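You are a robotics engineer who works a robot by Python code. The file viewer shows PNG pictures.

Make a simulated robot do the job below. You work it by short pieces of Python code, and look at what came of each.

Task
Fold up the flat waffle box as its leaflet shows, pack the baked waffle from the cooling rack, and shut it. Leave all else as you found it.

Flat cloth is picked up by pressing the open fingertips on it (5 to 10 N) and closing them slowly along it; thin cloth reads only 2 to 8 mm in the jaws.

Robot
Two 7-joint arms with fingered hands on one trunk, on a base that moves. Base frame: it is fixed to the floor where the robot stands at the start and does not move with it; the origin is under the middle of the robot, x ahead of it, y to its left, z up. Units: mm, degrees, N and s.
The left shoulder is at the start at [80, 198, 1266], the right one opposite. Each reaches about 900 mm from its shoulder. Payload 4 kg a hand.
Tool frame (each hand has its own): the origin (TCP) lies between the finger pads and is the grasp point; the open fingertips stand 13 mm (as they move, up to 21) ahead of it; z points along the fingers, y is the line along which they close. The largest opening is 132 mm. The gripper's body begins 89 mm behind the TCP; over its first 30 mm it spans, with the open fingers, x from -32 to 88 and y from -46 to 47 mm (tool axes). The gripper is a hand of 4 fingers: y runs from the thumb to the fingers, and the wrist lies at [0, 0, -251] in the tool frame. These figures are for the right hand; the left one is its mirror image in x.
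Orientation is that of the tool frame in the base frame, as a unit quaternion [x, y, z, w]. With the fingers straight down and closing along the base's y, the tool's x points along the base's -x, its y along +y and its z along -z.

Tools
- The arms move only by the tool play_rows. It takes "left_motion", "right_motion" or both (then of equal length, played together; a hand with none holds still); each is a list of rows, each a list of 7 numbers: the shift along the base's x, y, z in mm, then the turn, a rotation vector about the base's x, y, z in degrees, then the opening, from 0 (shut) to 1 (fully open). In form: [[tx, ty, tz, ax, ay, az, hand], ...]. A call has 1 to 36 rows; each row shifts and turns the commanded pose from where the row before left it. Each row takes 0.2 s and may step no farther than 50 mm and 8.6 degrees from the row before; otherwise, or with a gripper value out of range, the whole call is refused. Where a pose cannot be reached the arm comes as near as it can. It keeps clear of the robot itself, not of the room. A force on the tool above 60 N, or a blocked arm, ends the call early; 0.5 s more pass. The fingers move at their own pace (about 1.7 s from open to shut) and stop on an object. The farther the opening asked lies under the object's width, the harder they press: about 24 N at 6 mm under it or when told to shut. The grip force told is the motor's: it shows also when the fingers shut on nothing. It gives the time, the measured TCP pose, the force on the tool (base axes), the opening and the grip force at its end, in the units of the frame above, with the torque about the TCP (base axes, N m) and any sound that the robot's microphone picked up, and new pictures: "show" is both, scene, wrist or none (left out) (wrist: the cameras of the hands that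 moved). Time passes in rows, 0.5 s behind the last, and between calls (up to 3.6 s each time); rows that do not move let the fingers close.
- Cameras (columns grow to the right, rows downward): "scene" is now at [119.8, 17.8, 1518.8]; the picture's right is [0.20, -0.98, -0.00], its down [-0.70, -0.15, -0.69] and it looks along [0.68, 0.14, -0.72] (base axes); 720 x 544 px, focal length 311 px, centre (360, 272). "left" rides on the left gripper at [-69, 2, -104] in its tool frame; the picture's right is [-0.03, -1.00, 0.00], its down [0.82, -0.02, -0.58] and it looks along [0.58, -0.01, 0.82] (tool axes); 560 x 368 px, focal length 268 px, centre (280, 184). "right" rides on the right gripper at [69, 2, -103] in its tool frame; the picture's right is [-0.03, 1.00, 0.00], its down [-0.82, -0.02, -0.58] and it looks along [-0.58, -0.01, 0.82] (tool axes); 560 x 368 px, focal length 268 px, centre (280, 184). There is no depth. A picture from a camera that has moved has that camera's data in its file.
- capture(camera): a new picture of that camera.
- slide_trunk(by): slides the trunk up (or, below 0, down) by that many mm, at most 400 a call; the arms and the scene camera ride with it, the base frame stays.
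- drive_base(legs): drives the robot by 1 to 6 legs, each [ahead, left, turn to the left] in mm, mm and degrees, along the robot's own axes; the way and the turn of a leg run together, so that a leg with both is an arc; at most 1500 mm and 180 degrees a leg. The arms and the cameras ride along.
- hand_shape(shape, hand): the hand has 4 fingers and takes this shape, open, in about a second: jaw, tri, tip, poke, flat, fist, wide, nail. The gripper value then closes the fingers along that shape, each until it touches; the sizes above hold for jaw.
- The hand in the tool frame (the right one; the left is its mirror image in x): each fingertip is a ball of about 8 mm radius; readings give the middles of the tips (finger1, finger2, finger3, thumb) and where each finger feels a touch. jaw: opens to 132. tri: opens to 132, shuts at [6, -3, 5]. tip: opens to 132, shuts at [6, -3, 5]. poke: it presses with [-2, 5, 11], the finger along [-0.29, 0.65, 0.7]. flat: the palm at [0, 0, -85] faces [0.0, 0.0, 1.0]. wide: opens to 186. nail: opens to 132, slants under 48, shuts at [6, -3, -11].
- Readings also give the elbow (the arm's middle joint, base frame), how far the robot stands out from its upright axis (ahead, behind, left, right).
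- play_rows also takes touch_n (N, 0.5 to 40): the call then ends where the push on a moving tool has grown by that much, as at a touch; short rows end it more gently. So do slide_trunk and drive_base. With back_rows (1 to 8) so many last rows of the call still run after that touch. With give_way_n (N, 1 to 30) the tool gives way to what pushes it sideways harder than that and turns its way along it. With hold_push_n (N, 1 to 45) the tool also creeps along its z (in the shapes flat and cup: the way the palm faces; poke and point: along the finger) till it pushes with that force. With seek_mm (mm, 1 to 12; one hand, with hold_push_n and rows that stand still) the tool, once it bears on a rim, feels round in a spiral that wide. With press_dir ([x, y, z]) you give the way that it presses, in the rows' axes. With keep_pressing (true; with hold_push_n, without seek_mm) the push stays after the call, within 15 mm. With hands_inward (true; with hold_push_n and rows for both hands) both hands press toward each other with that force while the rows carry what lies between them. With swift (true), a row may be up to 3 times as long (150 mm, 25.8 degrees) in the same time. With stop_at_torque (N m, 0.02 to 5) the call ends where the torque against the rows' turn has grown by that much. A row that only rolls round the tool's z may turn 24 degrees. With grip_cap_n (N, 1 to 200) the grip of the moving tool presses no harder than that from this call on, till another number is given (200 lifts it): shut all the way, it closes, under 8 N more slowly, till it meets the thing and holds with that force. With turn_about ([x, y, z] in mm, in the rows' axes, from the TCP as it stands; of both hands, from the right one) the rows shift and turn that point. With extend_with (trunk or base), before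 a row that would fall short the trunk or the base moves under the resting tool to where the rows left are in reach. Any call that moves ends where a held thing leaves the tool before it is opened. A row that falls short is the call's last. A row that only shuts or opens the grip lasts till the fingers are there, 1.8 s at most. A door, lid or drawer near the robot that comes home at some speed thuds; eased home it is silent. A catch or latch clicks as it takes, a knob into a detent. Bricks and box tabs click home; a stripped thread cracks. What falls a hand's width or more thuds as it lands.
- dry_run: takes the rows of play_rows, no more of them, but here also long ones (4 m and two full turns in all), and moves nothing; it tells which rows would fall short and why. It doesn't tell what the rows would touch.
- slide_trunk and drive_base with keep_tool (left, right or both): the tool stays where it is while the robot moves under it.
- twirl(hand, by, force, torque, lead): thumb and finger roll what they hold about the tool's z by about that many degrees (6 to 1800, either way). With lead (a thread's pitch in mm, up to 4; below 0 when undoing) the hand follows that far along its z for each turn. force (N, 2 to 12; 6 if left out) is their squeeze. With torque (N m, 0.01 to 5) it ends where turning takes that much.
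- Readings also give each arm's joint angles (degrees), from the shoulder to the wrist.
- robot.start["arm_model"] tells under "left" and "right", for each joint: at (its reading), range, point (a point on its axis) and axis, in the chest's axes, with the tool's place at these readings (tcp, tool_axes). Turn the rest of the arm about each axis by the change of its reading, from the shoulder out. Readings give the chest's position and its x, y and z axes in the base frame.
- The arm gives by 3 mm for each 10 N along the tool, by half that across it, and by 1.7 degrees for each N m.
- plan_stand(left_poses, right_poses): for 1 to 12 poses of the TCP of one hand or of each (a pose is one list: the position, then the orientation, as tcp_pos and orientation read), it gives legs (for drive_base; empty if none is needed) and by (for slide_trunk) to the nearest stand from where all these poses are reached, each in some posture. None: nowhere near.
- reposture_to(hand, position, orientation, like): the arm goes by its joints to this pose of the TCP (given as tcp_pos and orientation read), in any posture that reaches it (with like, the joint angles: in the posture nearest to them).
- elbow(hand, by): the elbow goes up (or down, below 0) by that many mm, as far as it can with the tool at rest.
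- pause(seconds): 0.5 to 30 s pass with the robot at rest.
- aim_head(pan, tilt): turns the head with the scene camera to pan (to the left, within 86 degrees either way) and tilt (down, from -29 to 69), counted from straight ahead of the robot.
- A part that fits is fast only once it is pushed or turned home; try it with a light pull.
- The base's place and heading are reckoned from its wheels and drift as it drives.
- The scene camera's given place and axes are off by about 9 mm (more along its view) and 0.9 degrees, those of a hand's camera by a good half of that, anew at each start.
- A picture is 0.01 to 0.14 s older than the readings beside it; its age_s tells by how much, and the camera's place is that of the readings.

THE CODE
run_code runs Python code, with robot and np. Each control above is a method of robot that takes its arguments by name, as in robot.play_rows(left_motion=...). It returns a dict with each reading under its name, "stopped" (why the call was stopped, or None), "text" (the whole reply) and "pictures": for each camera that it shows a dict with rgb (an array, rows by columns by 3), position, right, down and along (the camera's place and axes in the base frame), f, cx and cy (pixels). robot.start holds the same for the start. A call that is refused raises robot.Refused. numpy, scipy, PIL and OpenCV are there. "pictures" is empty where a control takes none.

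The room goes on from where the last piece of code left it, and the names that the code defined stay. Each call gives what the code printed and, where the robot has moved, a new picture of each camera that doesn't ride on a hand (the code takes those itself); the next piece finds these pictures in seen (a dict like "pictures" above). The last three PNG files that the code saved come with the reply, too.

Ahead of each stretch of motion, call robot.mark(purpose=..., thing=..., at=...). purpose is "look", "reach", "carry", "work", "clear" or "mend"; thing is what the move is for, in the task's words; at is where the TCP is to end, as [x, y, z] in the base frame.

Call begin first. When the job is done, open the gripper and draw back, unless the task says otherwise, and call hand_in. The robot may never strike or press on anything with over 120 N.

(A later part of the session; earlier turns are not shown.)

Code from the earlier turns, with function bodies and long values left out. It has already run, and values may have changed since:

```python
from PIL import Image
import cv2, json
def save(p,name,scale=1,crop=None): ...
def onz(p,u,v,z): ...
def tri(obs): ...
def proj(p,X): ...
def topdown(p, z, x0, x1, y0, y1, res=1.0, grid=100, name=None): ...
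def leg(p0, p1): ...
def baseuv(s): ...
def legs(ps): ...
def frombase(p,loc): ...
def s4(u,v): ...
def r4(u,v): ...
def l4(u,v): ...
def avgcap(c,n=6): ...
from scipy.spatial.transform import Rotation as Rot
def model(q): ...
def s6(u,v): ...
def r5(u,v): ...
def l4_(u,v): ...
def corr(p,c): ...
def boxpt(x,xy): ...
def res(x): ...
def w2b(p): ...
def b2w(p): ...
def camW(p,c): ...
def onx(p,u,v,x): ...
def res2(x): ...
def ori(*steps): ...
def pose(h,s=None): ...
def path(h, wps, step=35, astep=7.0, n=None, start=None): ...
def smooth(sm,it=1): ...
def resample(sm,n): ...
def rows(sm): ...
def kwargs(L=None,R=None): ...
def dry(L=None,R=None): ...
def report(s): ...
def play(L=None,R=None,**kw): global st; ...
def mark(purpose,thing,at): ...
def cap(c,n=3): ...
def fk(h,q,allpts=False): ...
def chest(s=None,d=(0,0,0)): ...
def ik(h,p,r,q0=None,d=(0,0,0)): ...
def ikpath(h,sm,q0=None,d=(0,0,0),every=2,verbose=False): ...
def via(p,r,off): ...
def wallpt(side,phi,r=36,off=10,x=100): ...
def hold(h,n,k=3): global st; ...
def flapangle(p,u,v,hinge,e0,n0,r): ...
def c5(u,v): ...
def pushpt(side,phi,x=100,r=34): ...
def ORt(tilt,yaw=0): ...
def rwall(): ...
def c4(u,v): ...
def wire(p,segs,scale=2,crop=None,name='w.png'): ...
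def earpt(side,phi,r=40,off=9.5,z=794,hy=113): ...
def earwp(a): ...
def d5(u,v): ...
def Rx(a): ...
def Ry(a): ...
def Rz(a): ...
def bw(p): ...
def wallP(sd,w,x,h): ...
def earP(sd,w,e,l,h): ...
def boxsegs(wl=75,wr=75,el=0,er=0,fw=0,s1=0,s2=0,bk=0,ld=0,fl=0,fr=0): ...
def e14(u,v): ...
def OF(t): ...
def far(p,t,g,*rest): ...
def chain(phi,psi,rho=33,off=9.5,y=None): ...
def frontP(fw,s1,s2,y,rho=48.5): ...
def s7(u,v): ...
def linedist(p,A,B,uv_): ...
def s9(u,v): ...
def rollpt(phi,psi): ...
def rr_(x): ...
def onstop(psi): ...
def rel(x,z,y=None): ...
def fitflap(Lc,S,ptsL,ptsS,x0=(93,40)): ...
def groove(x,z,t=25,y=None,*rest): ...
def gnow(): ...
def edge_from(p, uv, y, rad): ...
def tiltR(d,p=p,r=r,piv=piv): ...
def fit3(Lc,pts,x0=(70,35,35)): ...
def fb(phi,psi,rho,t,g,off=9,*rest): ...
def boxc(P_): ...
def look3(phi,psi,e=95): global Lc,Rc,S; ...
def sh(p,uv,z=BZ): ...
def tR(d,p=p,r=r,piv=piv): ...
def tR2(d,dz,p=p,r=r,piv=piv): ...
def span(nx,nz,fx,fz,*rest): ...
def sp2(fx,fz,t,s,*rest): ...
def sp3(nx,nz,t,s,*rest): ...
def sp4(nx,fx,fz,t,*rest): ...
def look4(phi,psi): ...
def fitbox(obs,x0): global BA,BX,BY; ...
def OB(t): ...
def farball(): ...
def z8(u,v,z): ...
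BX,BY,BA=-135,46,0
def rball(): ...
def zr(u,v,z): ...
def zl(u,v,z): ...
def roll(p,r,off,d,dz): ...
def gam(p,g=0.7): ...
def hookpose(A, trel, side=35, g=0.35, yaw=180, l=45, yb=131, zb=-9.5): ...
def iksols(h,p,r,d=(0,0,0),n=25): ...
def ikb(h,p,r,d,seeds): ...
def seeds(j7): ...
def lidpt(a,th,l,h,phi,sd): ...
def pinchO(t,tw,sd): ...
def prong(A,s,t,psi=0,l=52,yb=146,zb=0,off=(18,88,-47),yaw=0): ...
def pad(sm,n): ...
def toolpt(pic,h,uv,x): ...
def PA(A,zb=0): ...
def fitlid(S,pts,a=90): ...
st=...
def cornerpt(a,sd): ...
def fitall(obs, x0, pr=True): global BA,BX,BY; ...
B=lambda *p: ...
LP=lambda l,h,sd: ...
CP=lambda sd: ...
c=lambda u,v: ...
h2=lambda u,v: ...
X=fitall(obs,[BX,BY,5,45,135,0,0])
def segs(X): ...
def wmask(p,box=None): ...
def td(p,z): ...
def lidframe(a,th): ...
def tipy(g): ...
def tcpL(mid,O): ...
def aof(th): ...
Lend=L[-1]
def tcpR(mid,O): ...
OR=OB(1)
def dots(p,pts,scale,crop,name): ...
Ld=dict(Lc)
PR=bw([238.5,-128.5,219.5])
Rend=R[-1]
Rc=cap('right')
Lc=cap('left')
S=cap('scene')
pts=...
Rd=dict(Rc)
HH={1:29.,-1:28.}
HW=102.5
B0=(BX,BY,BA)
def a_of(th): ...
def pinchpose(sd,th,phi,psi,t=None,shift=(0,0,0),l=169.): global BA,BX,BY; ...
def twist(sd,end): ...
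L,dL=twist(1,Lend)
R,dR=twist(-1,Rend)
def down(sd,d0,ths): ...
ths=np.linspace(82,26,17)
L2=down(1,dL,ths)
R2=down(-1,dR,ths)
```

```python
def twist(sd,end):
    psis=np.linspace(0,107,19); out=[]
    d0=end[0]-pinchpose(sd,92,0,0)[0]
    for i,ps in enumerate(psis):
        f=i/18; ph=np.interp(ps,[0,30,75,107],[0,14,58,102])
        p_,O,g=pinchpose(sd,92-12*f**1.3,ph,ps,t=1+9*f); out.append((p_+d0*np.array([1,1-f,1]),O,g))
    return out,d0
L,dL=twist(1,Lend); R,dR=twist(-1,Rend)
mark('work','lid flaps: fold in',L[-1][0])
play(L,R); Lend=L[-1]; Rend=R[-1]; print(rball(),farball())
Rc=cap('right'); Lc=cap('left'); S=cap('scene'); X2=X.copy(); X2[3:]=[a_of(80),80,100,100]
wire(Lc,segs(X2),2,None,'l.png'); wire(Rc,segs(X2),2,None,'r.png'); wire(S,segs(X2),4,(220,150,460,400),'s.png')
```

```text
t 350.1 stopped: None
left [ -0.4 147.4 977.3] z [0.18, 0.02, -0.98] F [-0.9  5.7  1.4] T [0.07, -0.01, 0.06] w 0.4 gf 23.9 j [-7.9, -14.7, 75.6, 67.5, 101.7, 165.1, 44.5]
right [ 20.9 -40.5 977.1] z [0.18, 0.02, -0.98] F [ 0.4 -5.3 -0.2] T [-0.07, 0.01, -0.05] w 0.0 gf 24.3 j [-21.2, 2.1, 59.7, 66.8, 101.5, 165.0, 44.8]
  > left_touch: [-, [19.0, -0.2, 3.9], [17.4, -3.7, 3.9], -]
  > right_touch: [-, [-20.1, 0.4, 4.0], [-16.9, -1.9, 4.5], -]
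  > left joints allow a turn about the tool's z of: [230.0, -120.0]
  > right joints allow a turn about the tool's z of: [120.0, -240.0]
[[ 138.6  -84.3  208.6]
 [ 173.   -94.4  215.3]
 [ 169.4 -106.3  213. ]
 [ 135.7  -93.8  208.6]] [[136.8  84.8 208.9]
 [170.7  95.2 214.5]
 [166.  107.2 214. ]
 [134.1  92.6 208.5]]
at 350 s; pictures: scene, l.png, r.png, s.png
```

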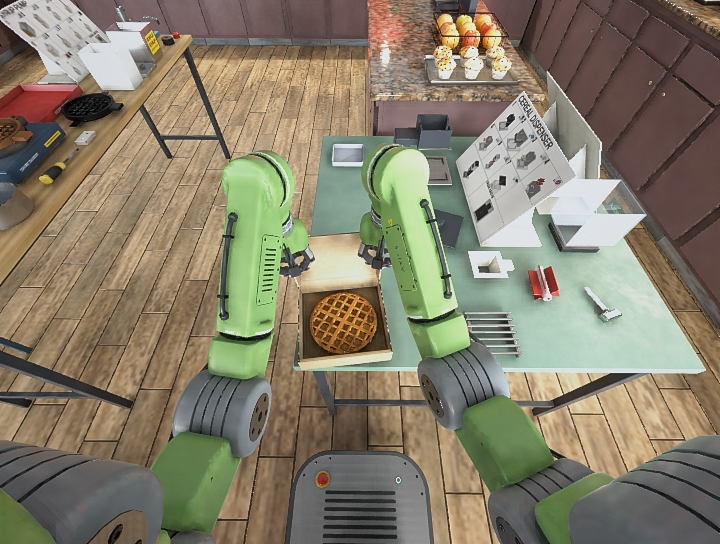

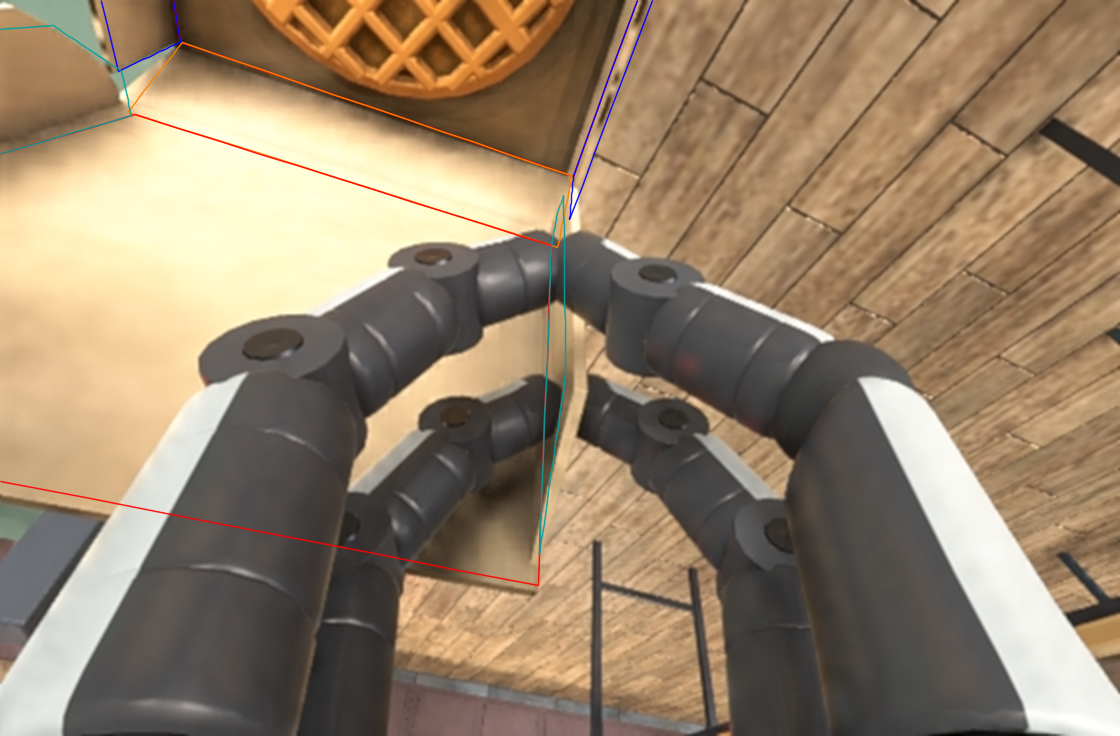

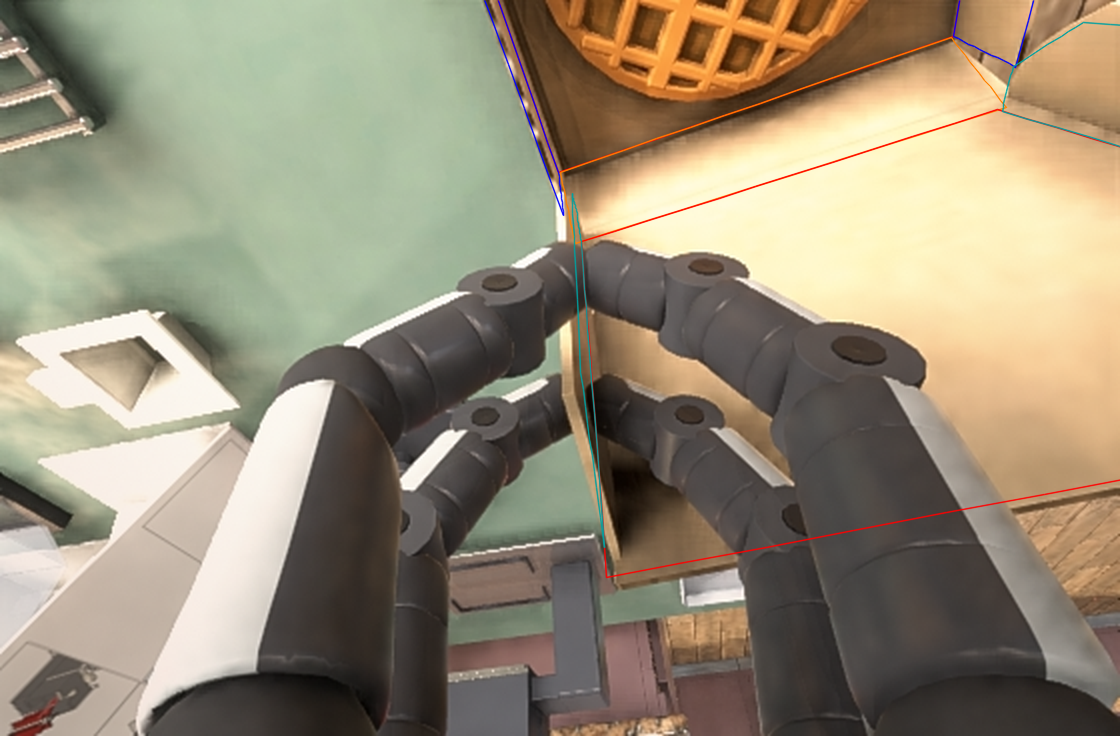

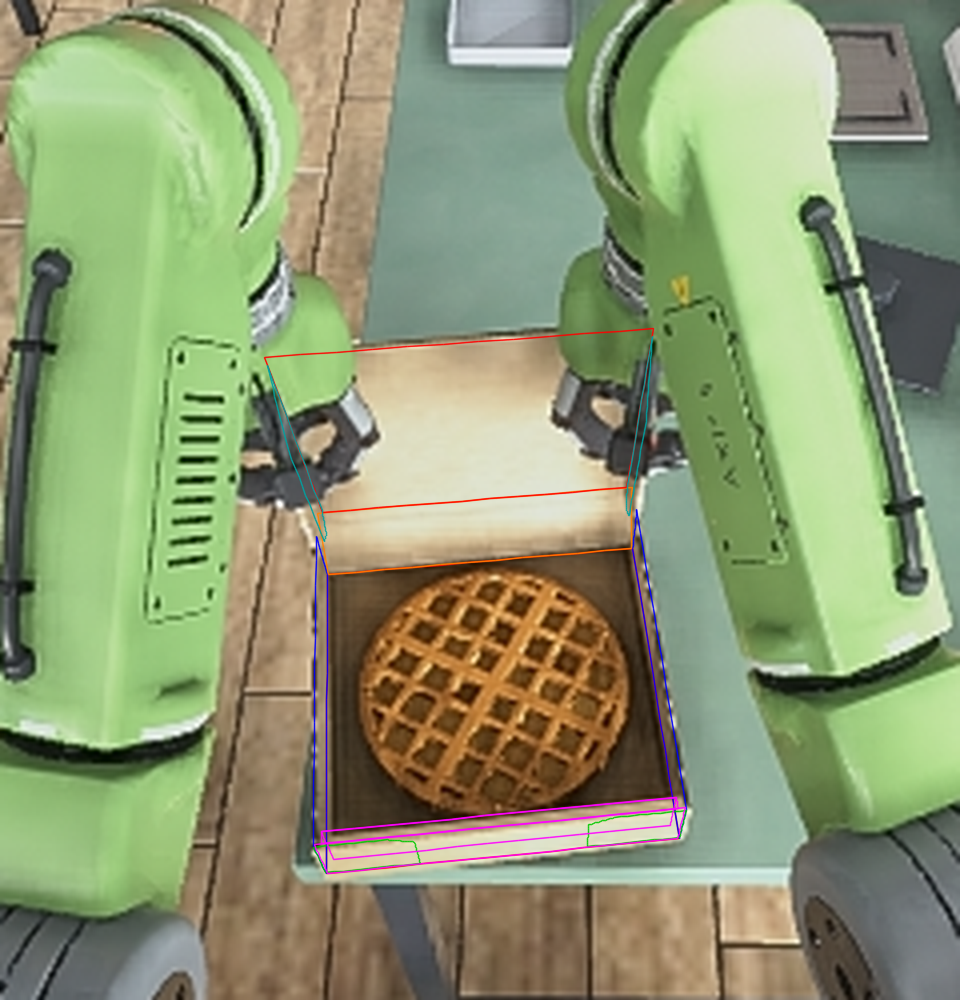

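```python
def shift_of(th):
    s=np.interp(th,[45,80],[1,0]); return (20*s,-12*s,-2*s)
def down(sd,d0,ths):
    out=[]
    for th in ths:
        ph=np.interp(th,[26,33,70,80],[104,114,114,102]); ps=np.interp(th,[26,33,70,80],[100,108,110,107])
        p_,O,g=pinchpose(sd,th,ph,ps,t=10+(80-th)*0.92,shift=shift_of(th)); out.append((p_+d0*np.array([1,0,1]),O,g))
    return out
ths=[80,78,75,72,69,66,63,60,57,54,51,48]
L=down(1,dL,ths); R=down(-1,dR,ths); print(L[0][0]-Lend[0],R[0][0]-Rend[0])
L[0]=Lend;R[0]=Rend
mark('work','lid: shut, flaps inside the side walls',down(1,dL,[26])[0][0])
play(L,R); Lend=L[-1]; Rend=R[-1]
s_=shift_of(48); BX,BY,BA=B0[0]+s_[0],B0[1]+s_[1],B0[2]+s_[2]; print(rball(),farball())
Rc=cap('right'); Lc=cap('left'); S=cap('scene'); X2=X.copy(); X2[3:]=[a_of(48),48,100,100]
wire(Lc,segs(X2),2,None,'l.png'); wire(Rc,segs(X2),2,None,'r.png'); wire(S,segs(X2),4,(220,170,460,420),'s.png')
```

```text
[0. 0. 0.] [0. 0. 0.]
t 352.8 stopped: None
left [-61.3 119.  918.1] z [0.64, 0.04, -0.77] F [-1.9  4.7  4. ] T [0.01, -0.04, 0.11] w 0.4 gf 24.5 j [-23.4, -32.9, 35.3, 122.2, 128.3, 107.0, 97.9]
right [-46.3 -56.9 917.5] z [0.64, 0.04, -0.77] F [-0.  -4.9 -0.4] T [0.02, 0.01, -0.09] w 0.0 gf 23.9 j [-30.7, -23.4, 30.7, 118.8, 128.8, 108.2, 95.5]
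  > left_touch: [-, [19.2, -0.3, 4.1], [18.6, -2.7, 3.7], -]
  > right_touch: [-, [-19.5, 1.9, 3.7], [-17.7, -2.3, 4.5], -]
  > left joints allow a turn about the tool's z of: [280.0, -80.0]
  > right joints allow a turn about the tool's z of: [80.0, -280.0]
[[  61.5  -78.2  142.9]
 [  87.8  -89.6  165.3]
 [  85.5 -101.4  161.3]
 [  58.7  -87.6  141.2]] [[ 59.1  77.3 143.5]
 [ 85.6  89.  164.9]
 [ 81.3 100.7 161.9]
 [ 56.7  85.  141.7]]
at 353 s; pictures: scene, l.png, r.png, s.png
```

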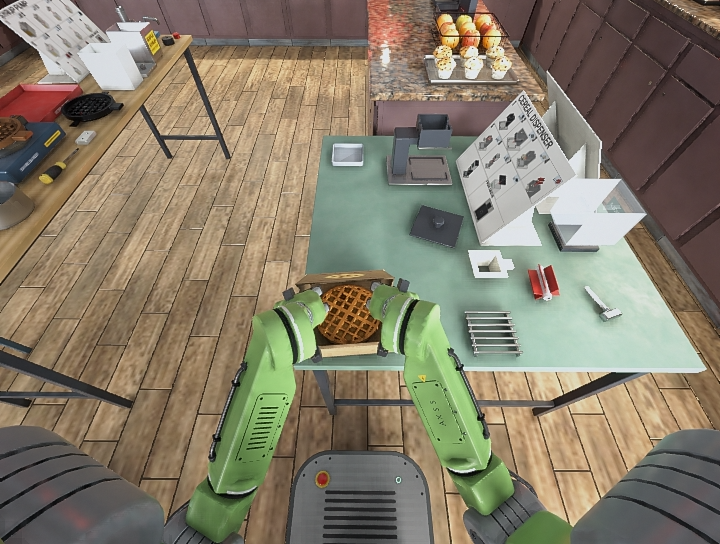

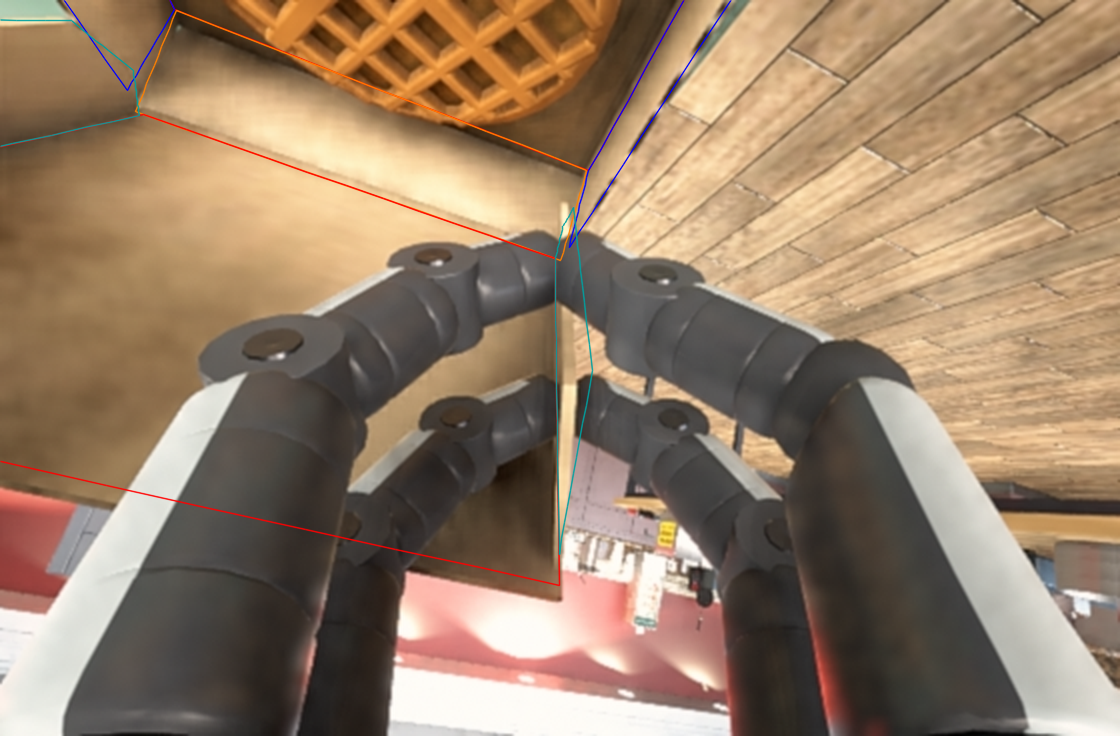

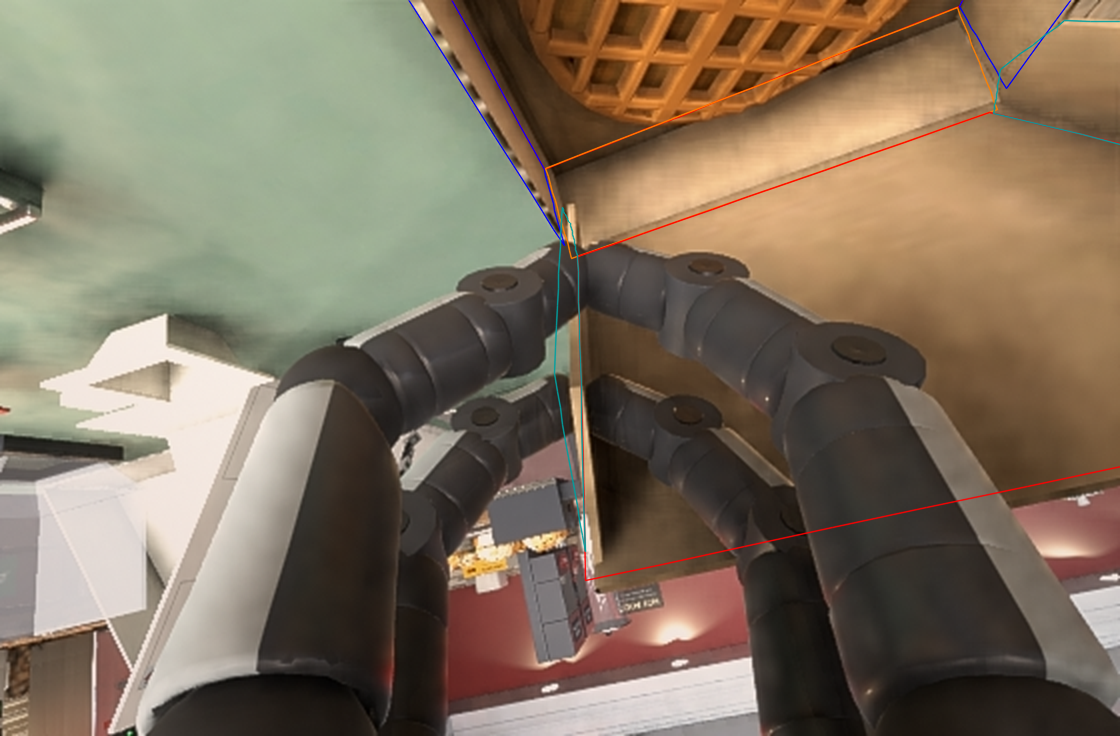

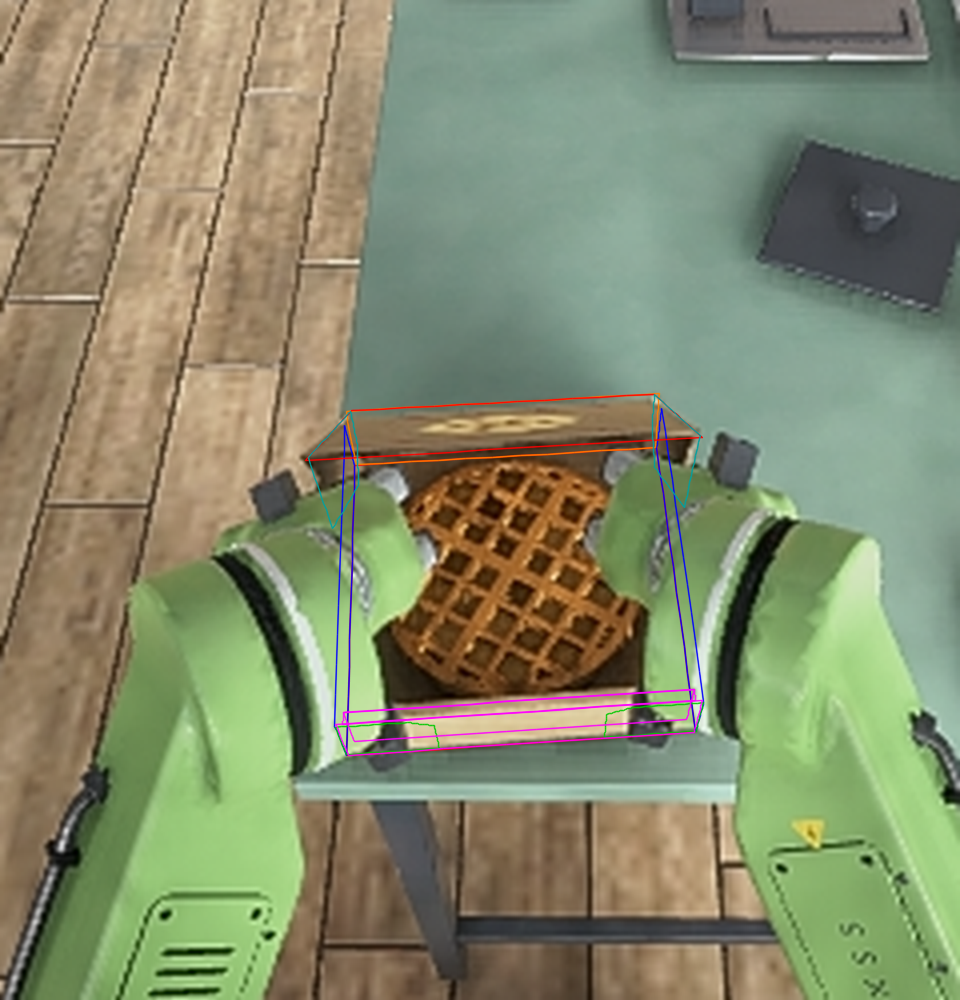

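```python
def down2(sd,d0,ths):
    out=[]
    for th in ths:
        ph=np.interp(th,[24,32,70],[101,114,114]); ps=np.interp(th,[24,32,70],[97,108,110])
        p_,O,g=pinchpose(sd,th,ph,ps,t=10+(80-th)*0.92,shift=shift_of(th)); out.append((p_+d0*np.array([1,0,1]),O,g))
    return out
ths=[48,45,42,39,36,33,30,28,26,24.5,24]
L=down2(1,dL,ths); R=down2(-1,dR,ths); L[0]=Lend;R[0]=Rend
dry(L,R)
play(L,R); Lend=L[-1]; Rend=R[-1]
s_=shift_of(24); BX,BY,BA=B0[0]+s_[0],B0[1]+s_[1],B0[2]+s_[2]; print(rball(),farball())
Rc=cap('right'); Lc=cap('left'); S=cap('scene'); X2=X.copy(); X2[3:]=[a_of(24),24,92,92]
save(gam(Lc),'l.png',2); save(gam(Rc),'r.png',2); wire(S,segs(X2),4,(230,220,470,440),'s.png')
```

```text
every row is in reach
left fingertips at the last pose, as now bent (base frame): [[529.0, -63.0, 828.0], [528.0, -45.0, 859.0], [515.0, -43.0, 858.0], [520.0, -61.0, 827.0]]
right fingertips at the last pose, as now bent (base frame): [[703.0, -96.0, 828.0], [710.0, -81.0, 860.0], [723.0, -83.0, 858.0], [713.0, -99.0, 827.0]]
t 355.2 stopped: None
left [-96.5 125.1 846.8] z [0.88, 0.06, -0.48] F [1.4 3.3 1.2] T [0.0, -0.05, 0.03] w 0.4 gf 23.7 j [-38.1, -41.6, 11.1, 123.7, 114.6, 60.2, 140.5]
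right [-80.5 -68.8 847.9] z [0.88, 0.06, -0.47] F [-0.  -4.1  0.1] T [0.02, 0.01, -0.07] w 0.0 gf 24.3 j [-41.2, -34.7, 8.7, 121.8, 120.5, 56.8, 134.4]
  > left_touch: [-, [19.0, 0.3, 4.3], [18.1, -3.3, 4.8], -]
  > right_touch: [-, [-18.6, 1.3, 4.2], [-18.0, -3.0, 4.2], -]
  > left joints allow a turn about the tool's z of: [320.0, -30.0]
  > right joints allow a turn about the tool's z of: [30.0, -320.0]
[[  30.   -89.8   69.1]
 [  46.6  -93.8  101.2]
 [  47.2 -106.2   98.9]
 [  29.   -99.6   68.3]] [[ 27.1  90.4  68.2]
 [ 44.5  94.9  99.4]
 [ 42.9 107.4  97.2]
 [ 26.3  98.6  67.1]]
at 355 s; pictures: scene, l.png, r.png, s.png
```

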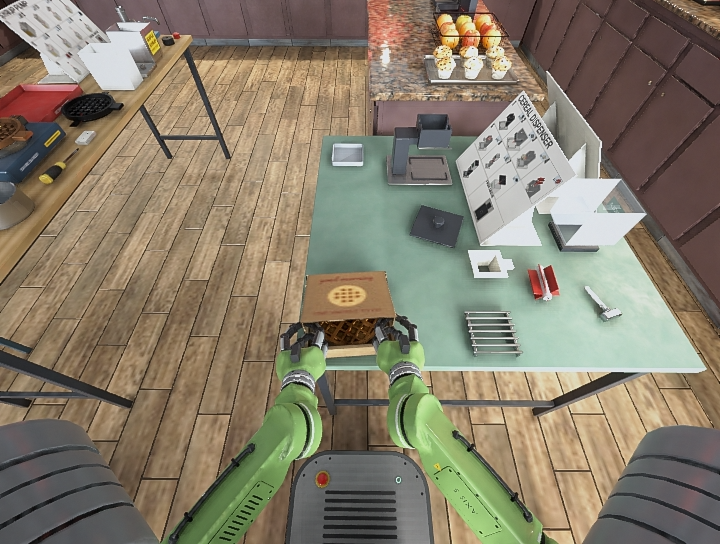

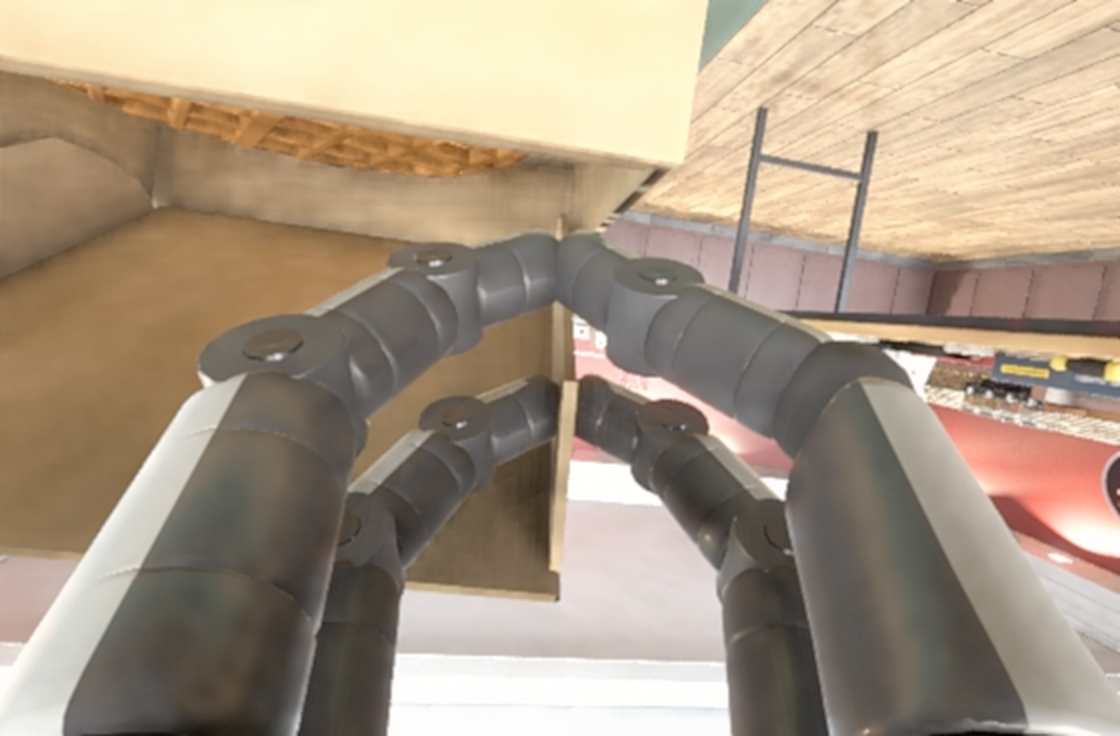

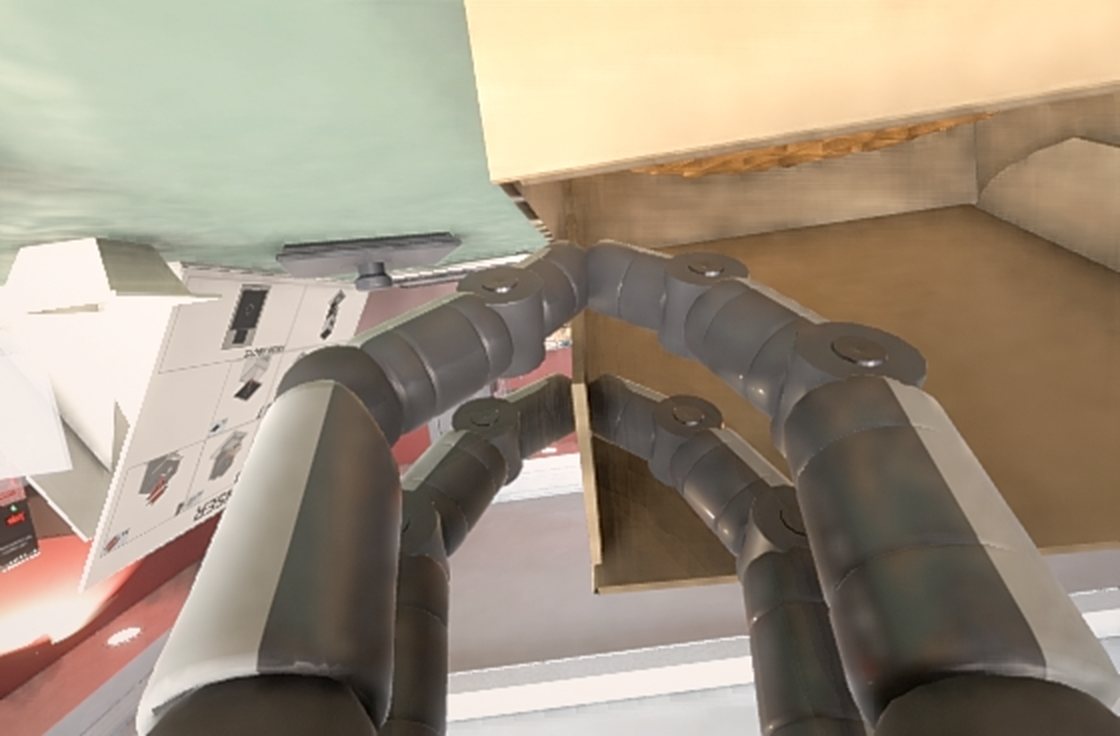

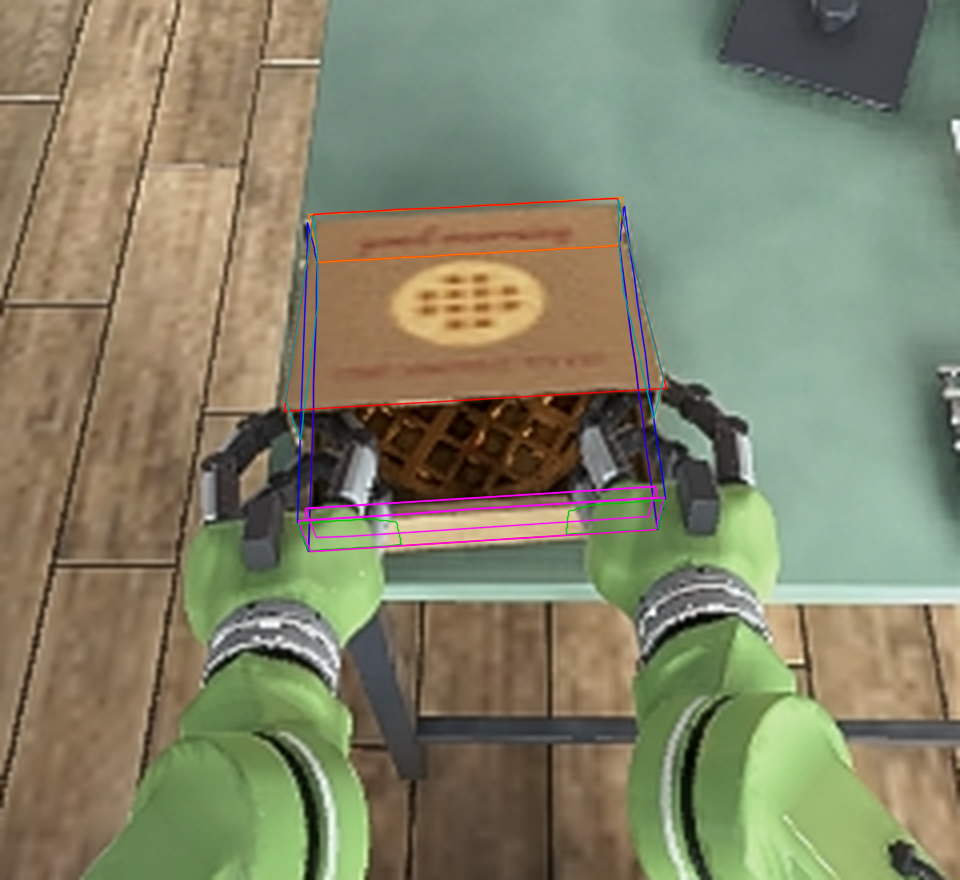

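```python
def presspose(th,t,gap=9.0,l=178,y=18,a=None):
    a=a_of(th) if a is None else a; u,n=lidframe(a,th)
    ball=bw(np.array([211,y,0])+Ry(-a)@np.array([54.6,0,0]))+u*l-n*gap
    O=Rot.from_euler('z',BA,degrees=True)*ori(('z',180),('y',-t))
    return (ball-O.apply([-18,0,5]),O,0.0)
yb=Rz(BA)@np.array([0,1.,0]); pL,OL,_=Lend; zL=OL.apply([0,0,1])
pt,Ot,_=presspose(24,22,11)
def Ot_(t,yaw=180): return Rot.from_euler('z',BA,degrees=True)*ori(('z',yaw),('y',-t))
L=path('left',[(pL+yb*3,None,0.02,5),(pL+yb*6,None,0.13,5,2),(pL+yb*6-zL*58,None,0.13,20),(bw([-22,78,170]),Ot_(42,184),0.05,22),(bw([30,35,185]),Ot_(27),0.0,24),(pt+[0,0,12],Ot,0.0,16),(pt,Ot,0.0,6)],start=Lend[:2])
L=L[:6]+smooth(L[5:-2],1)[1:]+L[-2:]
R=pad(path('right',[(Rend[0]-yb*4,None,0.0,2)],start=Rend[:2]),len(L))
u_,n_=lidframe(a_of(24),24); H2=bw(np.array([211,0,0])+Ry(-a_of(24))@np.array([54.6,0,0]))
for a in L:
    o=[]
    for x in(-18,18):
        q=a[0]+a[1].apply([x,0,5])-H2; o.append((round(q@u_),round(q@n_)))
    print(boxc(a[0]).round(),o,round(a[2],2))
dry(L,R)
```

```text
[36. 95. 83.] [(171, 65), (169, 29)] 0.0
[36. 98. 83.] [(171, 65), (169, 29)] 0.02
[36. 99. 83.] [(171, 65), (169, 29)] 0.07
[ 36. 101.  83.] [(171, 65), (169, 29)] 0.13
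[ 19. 101.  92.] [(191, 63), (188, 28)] 0.13
[  2. 101. 101.] [(210, 62), (207, 26)] 0.13
[-11.  99. 113.] [(227, 57), (224, 21)] 0.13
[-17.  93. 130.] [(241, 44), (235, 8)] 0.1
[-20.  86. 150.] [(254, 27), (243, -8)] 0.08
[-17.  76. 166.] [(260, 11), (245, -22)] 0.05
[ -5.  64. 175.] [(254, -3), (236, -34)] 0.03
[ 13.  49. 180.] [(242, -15), (221, -45)] 0.02
[ 28.  38. 182.] [(230, -24), (207, -52)] -0.0
[ 40.  31. 179.] [(218, -26), (194, -53)] 0.0
[ 51.  26. 173.] [(206, -24), (182, -51)] 0.0
[ 61.  22. 166.] [(194, -23), (170, -50)] 0.0
[ 71.  18. 160.] [(183, -22), (158, -48)] 0.0
[ 71.  18. 154.] [(180, -16), (155, -42)] 0.0
[ 71.  18. 148.] [(178, -11), (153, -37)] 0.0
every row is in reach
left fingertips at the last pose, as now bent (base frame): [[607.0, -53.0, 900.0], [613.0, -20.0, 913.0], [601.0, -18.0, 913.0], [598.0, -51.0, 900.0]]
right fingertips at the last pose, as now bent (base frame): [[707.0, -97.0, 828.0], [714.0, -82.0, 860.0], [727.0, -84.0, 858.0], [717.0, -100.0, 827.0]]
at 355 s; pictures: scene
```

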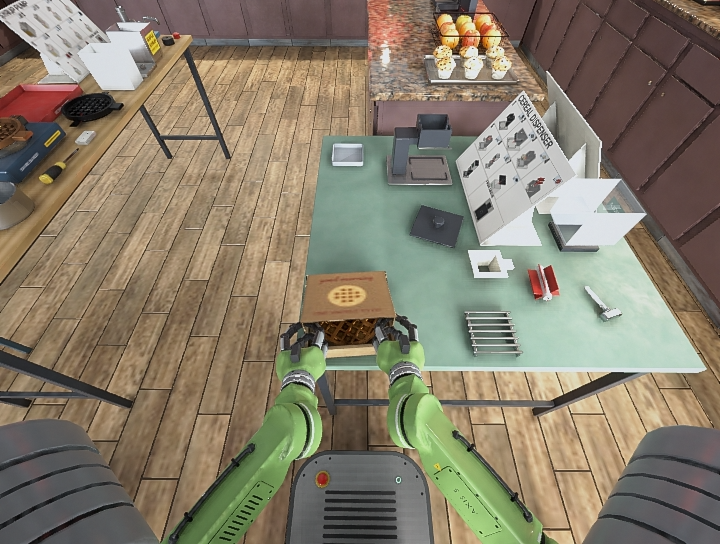

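```python
mark('reach','lid (top, to press it shut)',pt)
play(L,R); Lend=L[-1]; Rend=R[-1]; print(rball(),farball())
Rc=cap('right'); Lc=cap('left'); S=cap('scene')
wire(Lc,segs(X2),2,None,'l.png'); save(gam(Rc),'r.png',2); wire(S,segs(X2),4,(230,220,470,440),'s.png')
```

```text
t 360.0 stopped: None
left [-51.8  50.4 909.4] z [0.38, 0.02, -0.93] F [-0.1 -0.   0. ] T [-0.05, 0.02, 0.0] w 0.4 gf 23.8 j [-28.0, -22.1, 51.5, 97.0, 117.1, 136.0, 65.9]
right [-78.1 -73.3 844.8] z [0.88, 0.06, -0.47] F [-1.1 -0.3  1.4] T [-0.07, -0.03, 0.01] w 0.0 gf 24.2 j [-40.1, -34.8, 8.5, 121.6, 121.6, 55.3, 133.8]
  > right_touch: [-, [-19.0, 0.8, 4.2], [-18.3, -1.7, 5.4], -]
  > left joints allow a turn about the tool's z of: [250.0, -120.0]
  > right joints allow a turn about the tool's z of: [40.0, -320.0]
[[  32.1  -94.5   66. ]
 [  48.8  -98.3   98.1]
 [  49.  -109.5   95.8]
 [  31.1 -104.4   65.2]] [[ 56.2  14.6 137. ]
 [ 89.7  14.9 150.4]
 [ 89.2  24.8 150.7]
 [ 55.7  24.4 137.6]]
at 360 s; pictures: scene, l.png, r.png, s.png
```

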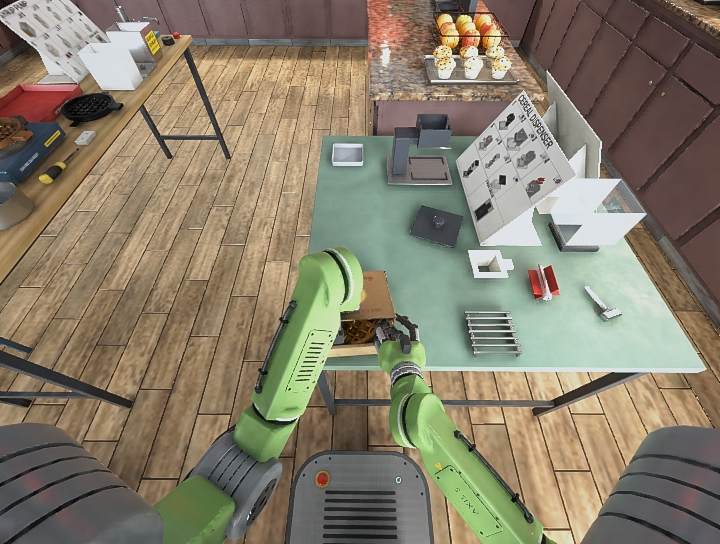

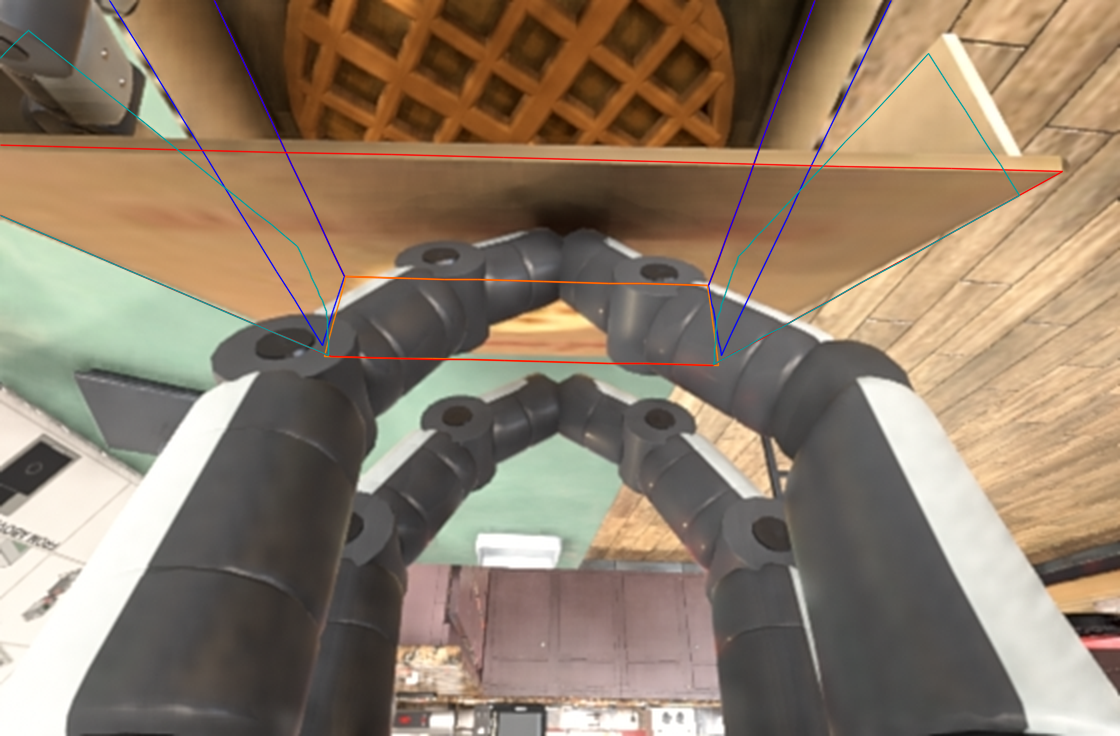

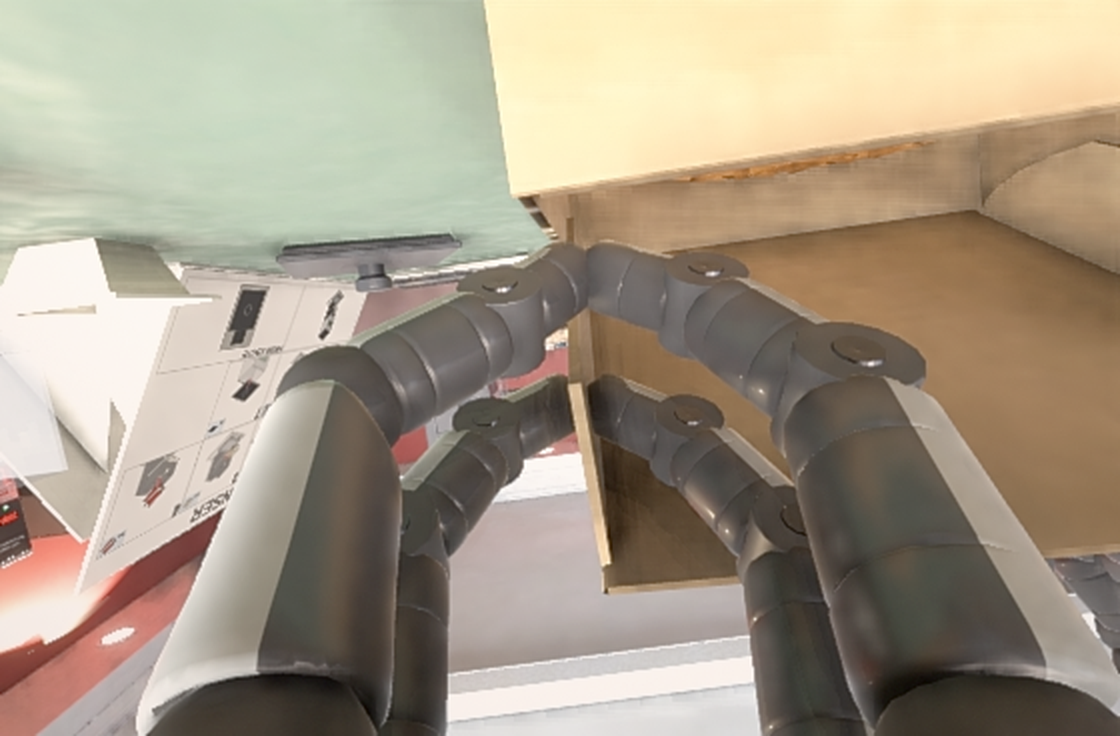

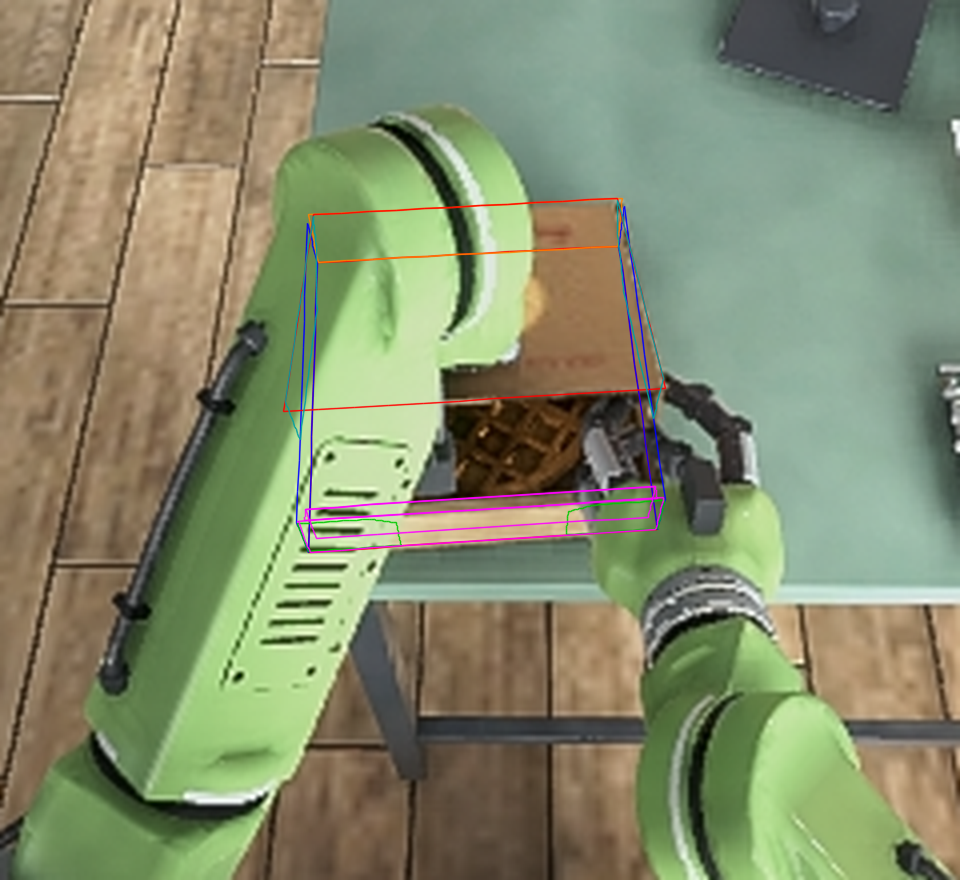

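```python
pR,OR_,_=Rend; zR=OR_.apply([0,0,1])
Rrest=np.array([-165,-190,940.])
R=path('right',[(pR-yb*1,None,0.06,5),(pR-yb*2,None,0.13,5,2),(pR-yb*2-zR*58,None,0.13,20),(Rrest,Rot.from_euler('z',BA,degrees=True)*ori(('z',0),('y',-45)),0.7,20)],start=Rend[:2])
R=R[:6]+smooth(R[5:],2)[1:]
L=[Lend]+[presspose(24,22,g_) for g_ in (10,9,8.5,8.2,8.2)]+[presspose(th,22,8.0) for th in (23,21,18.5,16,13.5,11,8.5,6,4,2.5,1,0,0)]
n=max(len(L),len(R)); L=pad(L,n);R=pad(R,n)
dry(L,R)
mark('work','lid: press shut',L[-1][0])
play(L,R); Lend=L[-1]; Rend=R[-1]; print(farball())
Rc=cap('right'); Lc=cap('left'); S=cap('scene'); X3=X.copy(); X3[3:]=[89,0,90,90]
save(gam(Lc,0.85),'l.png',2); save(gam(Rc),'r.png',2); save(S,'s.png',4,(230,220,470,440))
```

```text
right hand would fall short: row 13 (row 13: the arm would meet the robot's body; short by 6.0 mm and 1.0 degrees; the last pose is in reach with the trunk moved by 50.0 mm; with extend_with the robot looks for a place from which the rows are in reach)
left fingertips at the last pose, as now bent (base frame): [[602.0, -75.0, 825.0], [609.0, -43.0, 839.0], [599.0, -40.0, 839.0], [592.0, -73.0, 825.0]]
right fingertips at the last pose, as now bent (base frame): [[801.0, -218.0, 923.0], [805.0, -194.0, 949.0], [817.0, -195.0, 948.0], [811.0, -220.0, 923.0]]
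t 363.7 stopped: None
left [-74.1  48.6 853.5] z [0.38, 0.02, -0.93] F [0.3 1.  1.7] T [0.01, 0.03, -0.02] w 0.4 gf 23.9 j [-30.2, -23.4, 39.9, 101.6, 125.2, 122.9, 78.0]
right [-163.6 -186.6  937.4] z [0.72, 0.05, -0.69] F [ 0.2 -0.1 -0.5] T [-0.01, -0.02, 0.02] w 93.7 gf 0.0 j [1.9, -58.0, 23.0, 146.7, 163.4, 77.9, 61.8]
  > right hand out of reach, approached as far as the arm can: row 13 (row 13: the arm would meet the robot's body; short by 5.0 mm and 1.0 degrees)
  > left joints allow a turn about the tool's z of: [260.0, -100.0]
  > right joints allow a turn about the tool's z of: [110.0, -230.0]
[[33.9 14.3 81.1]
 [67.3 14.6 94.5]
 [67.7 24.2 94.4]
 [33.2 24.6 81.1]]
at 364 s; pictures: scene, l.png, r.png, s.png
```

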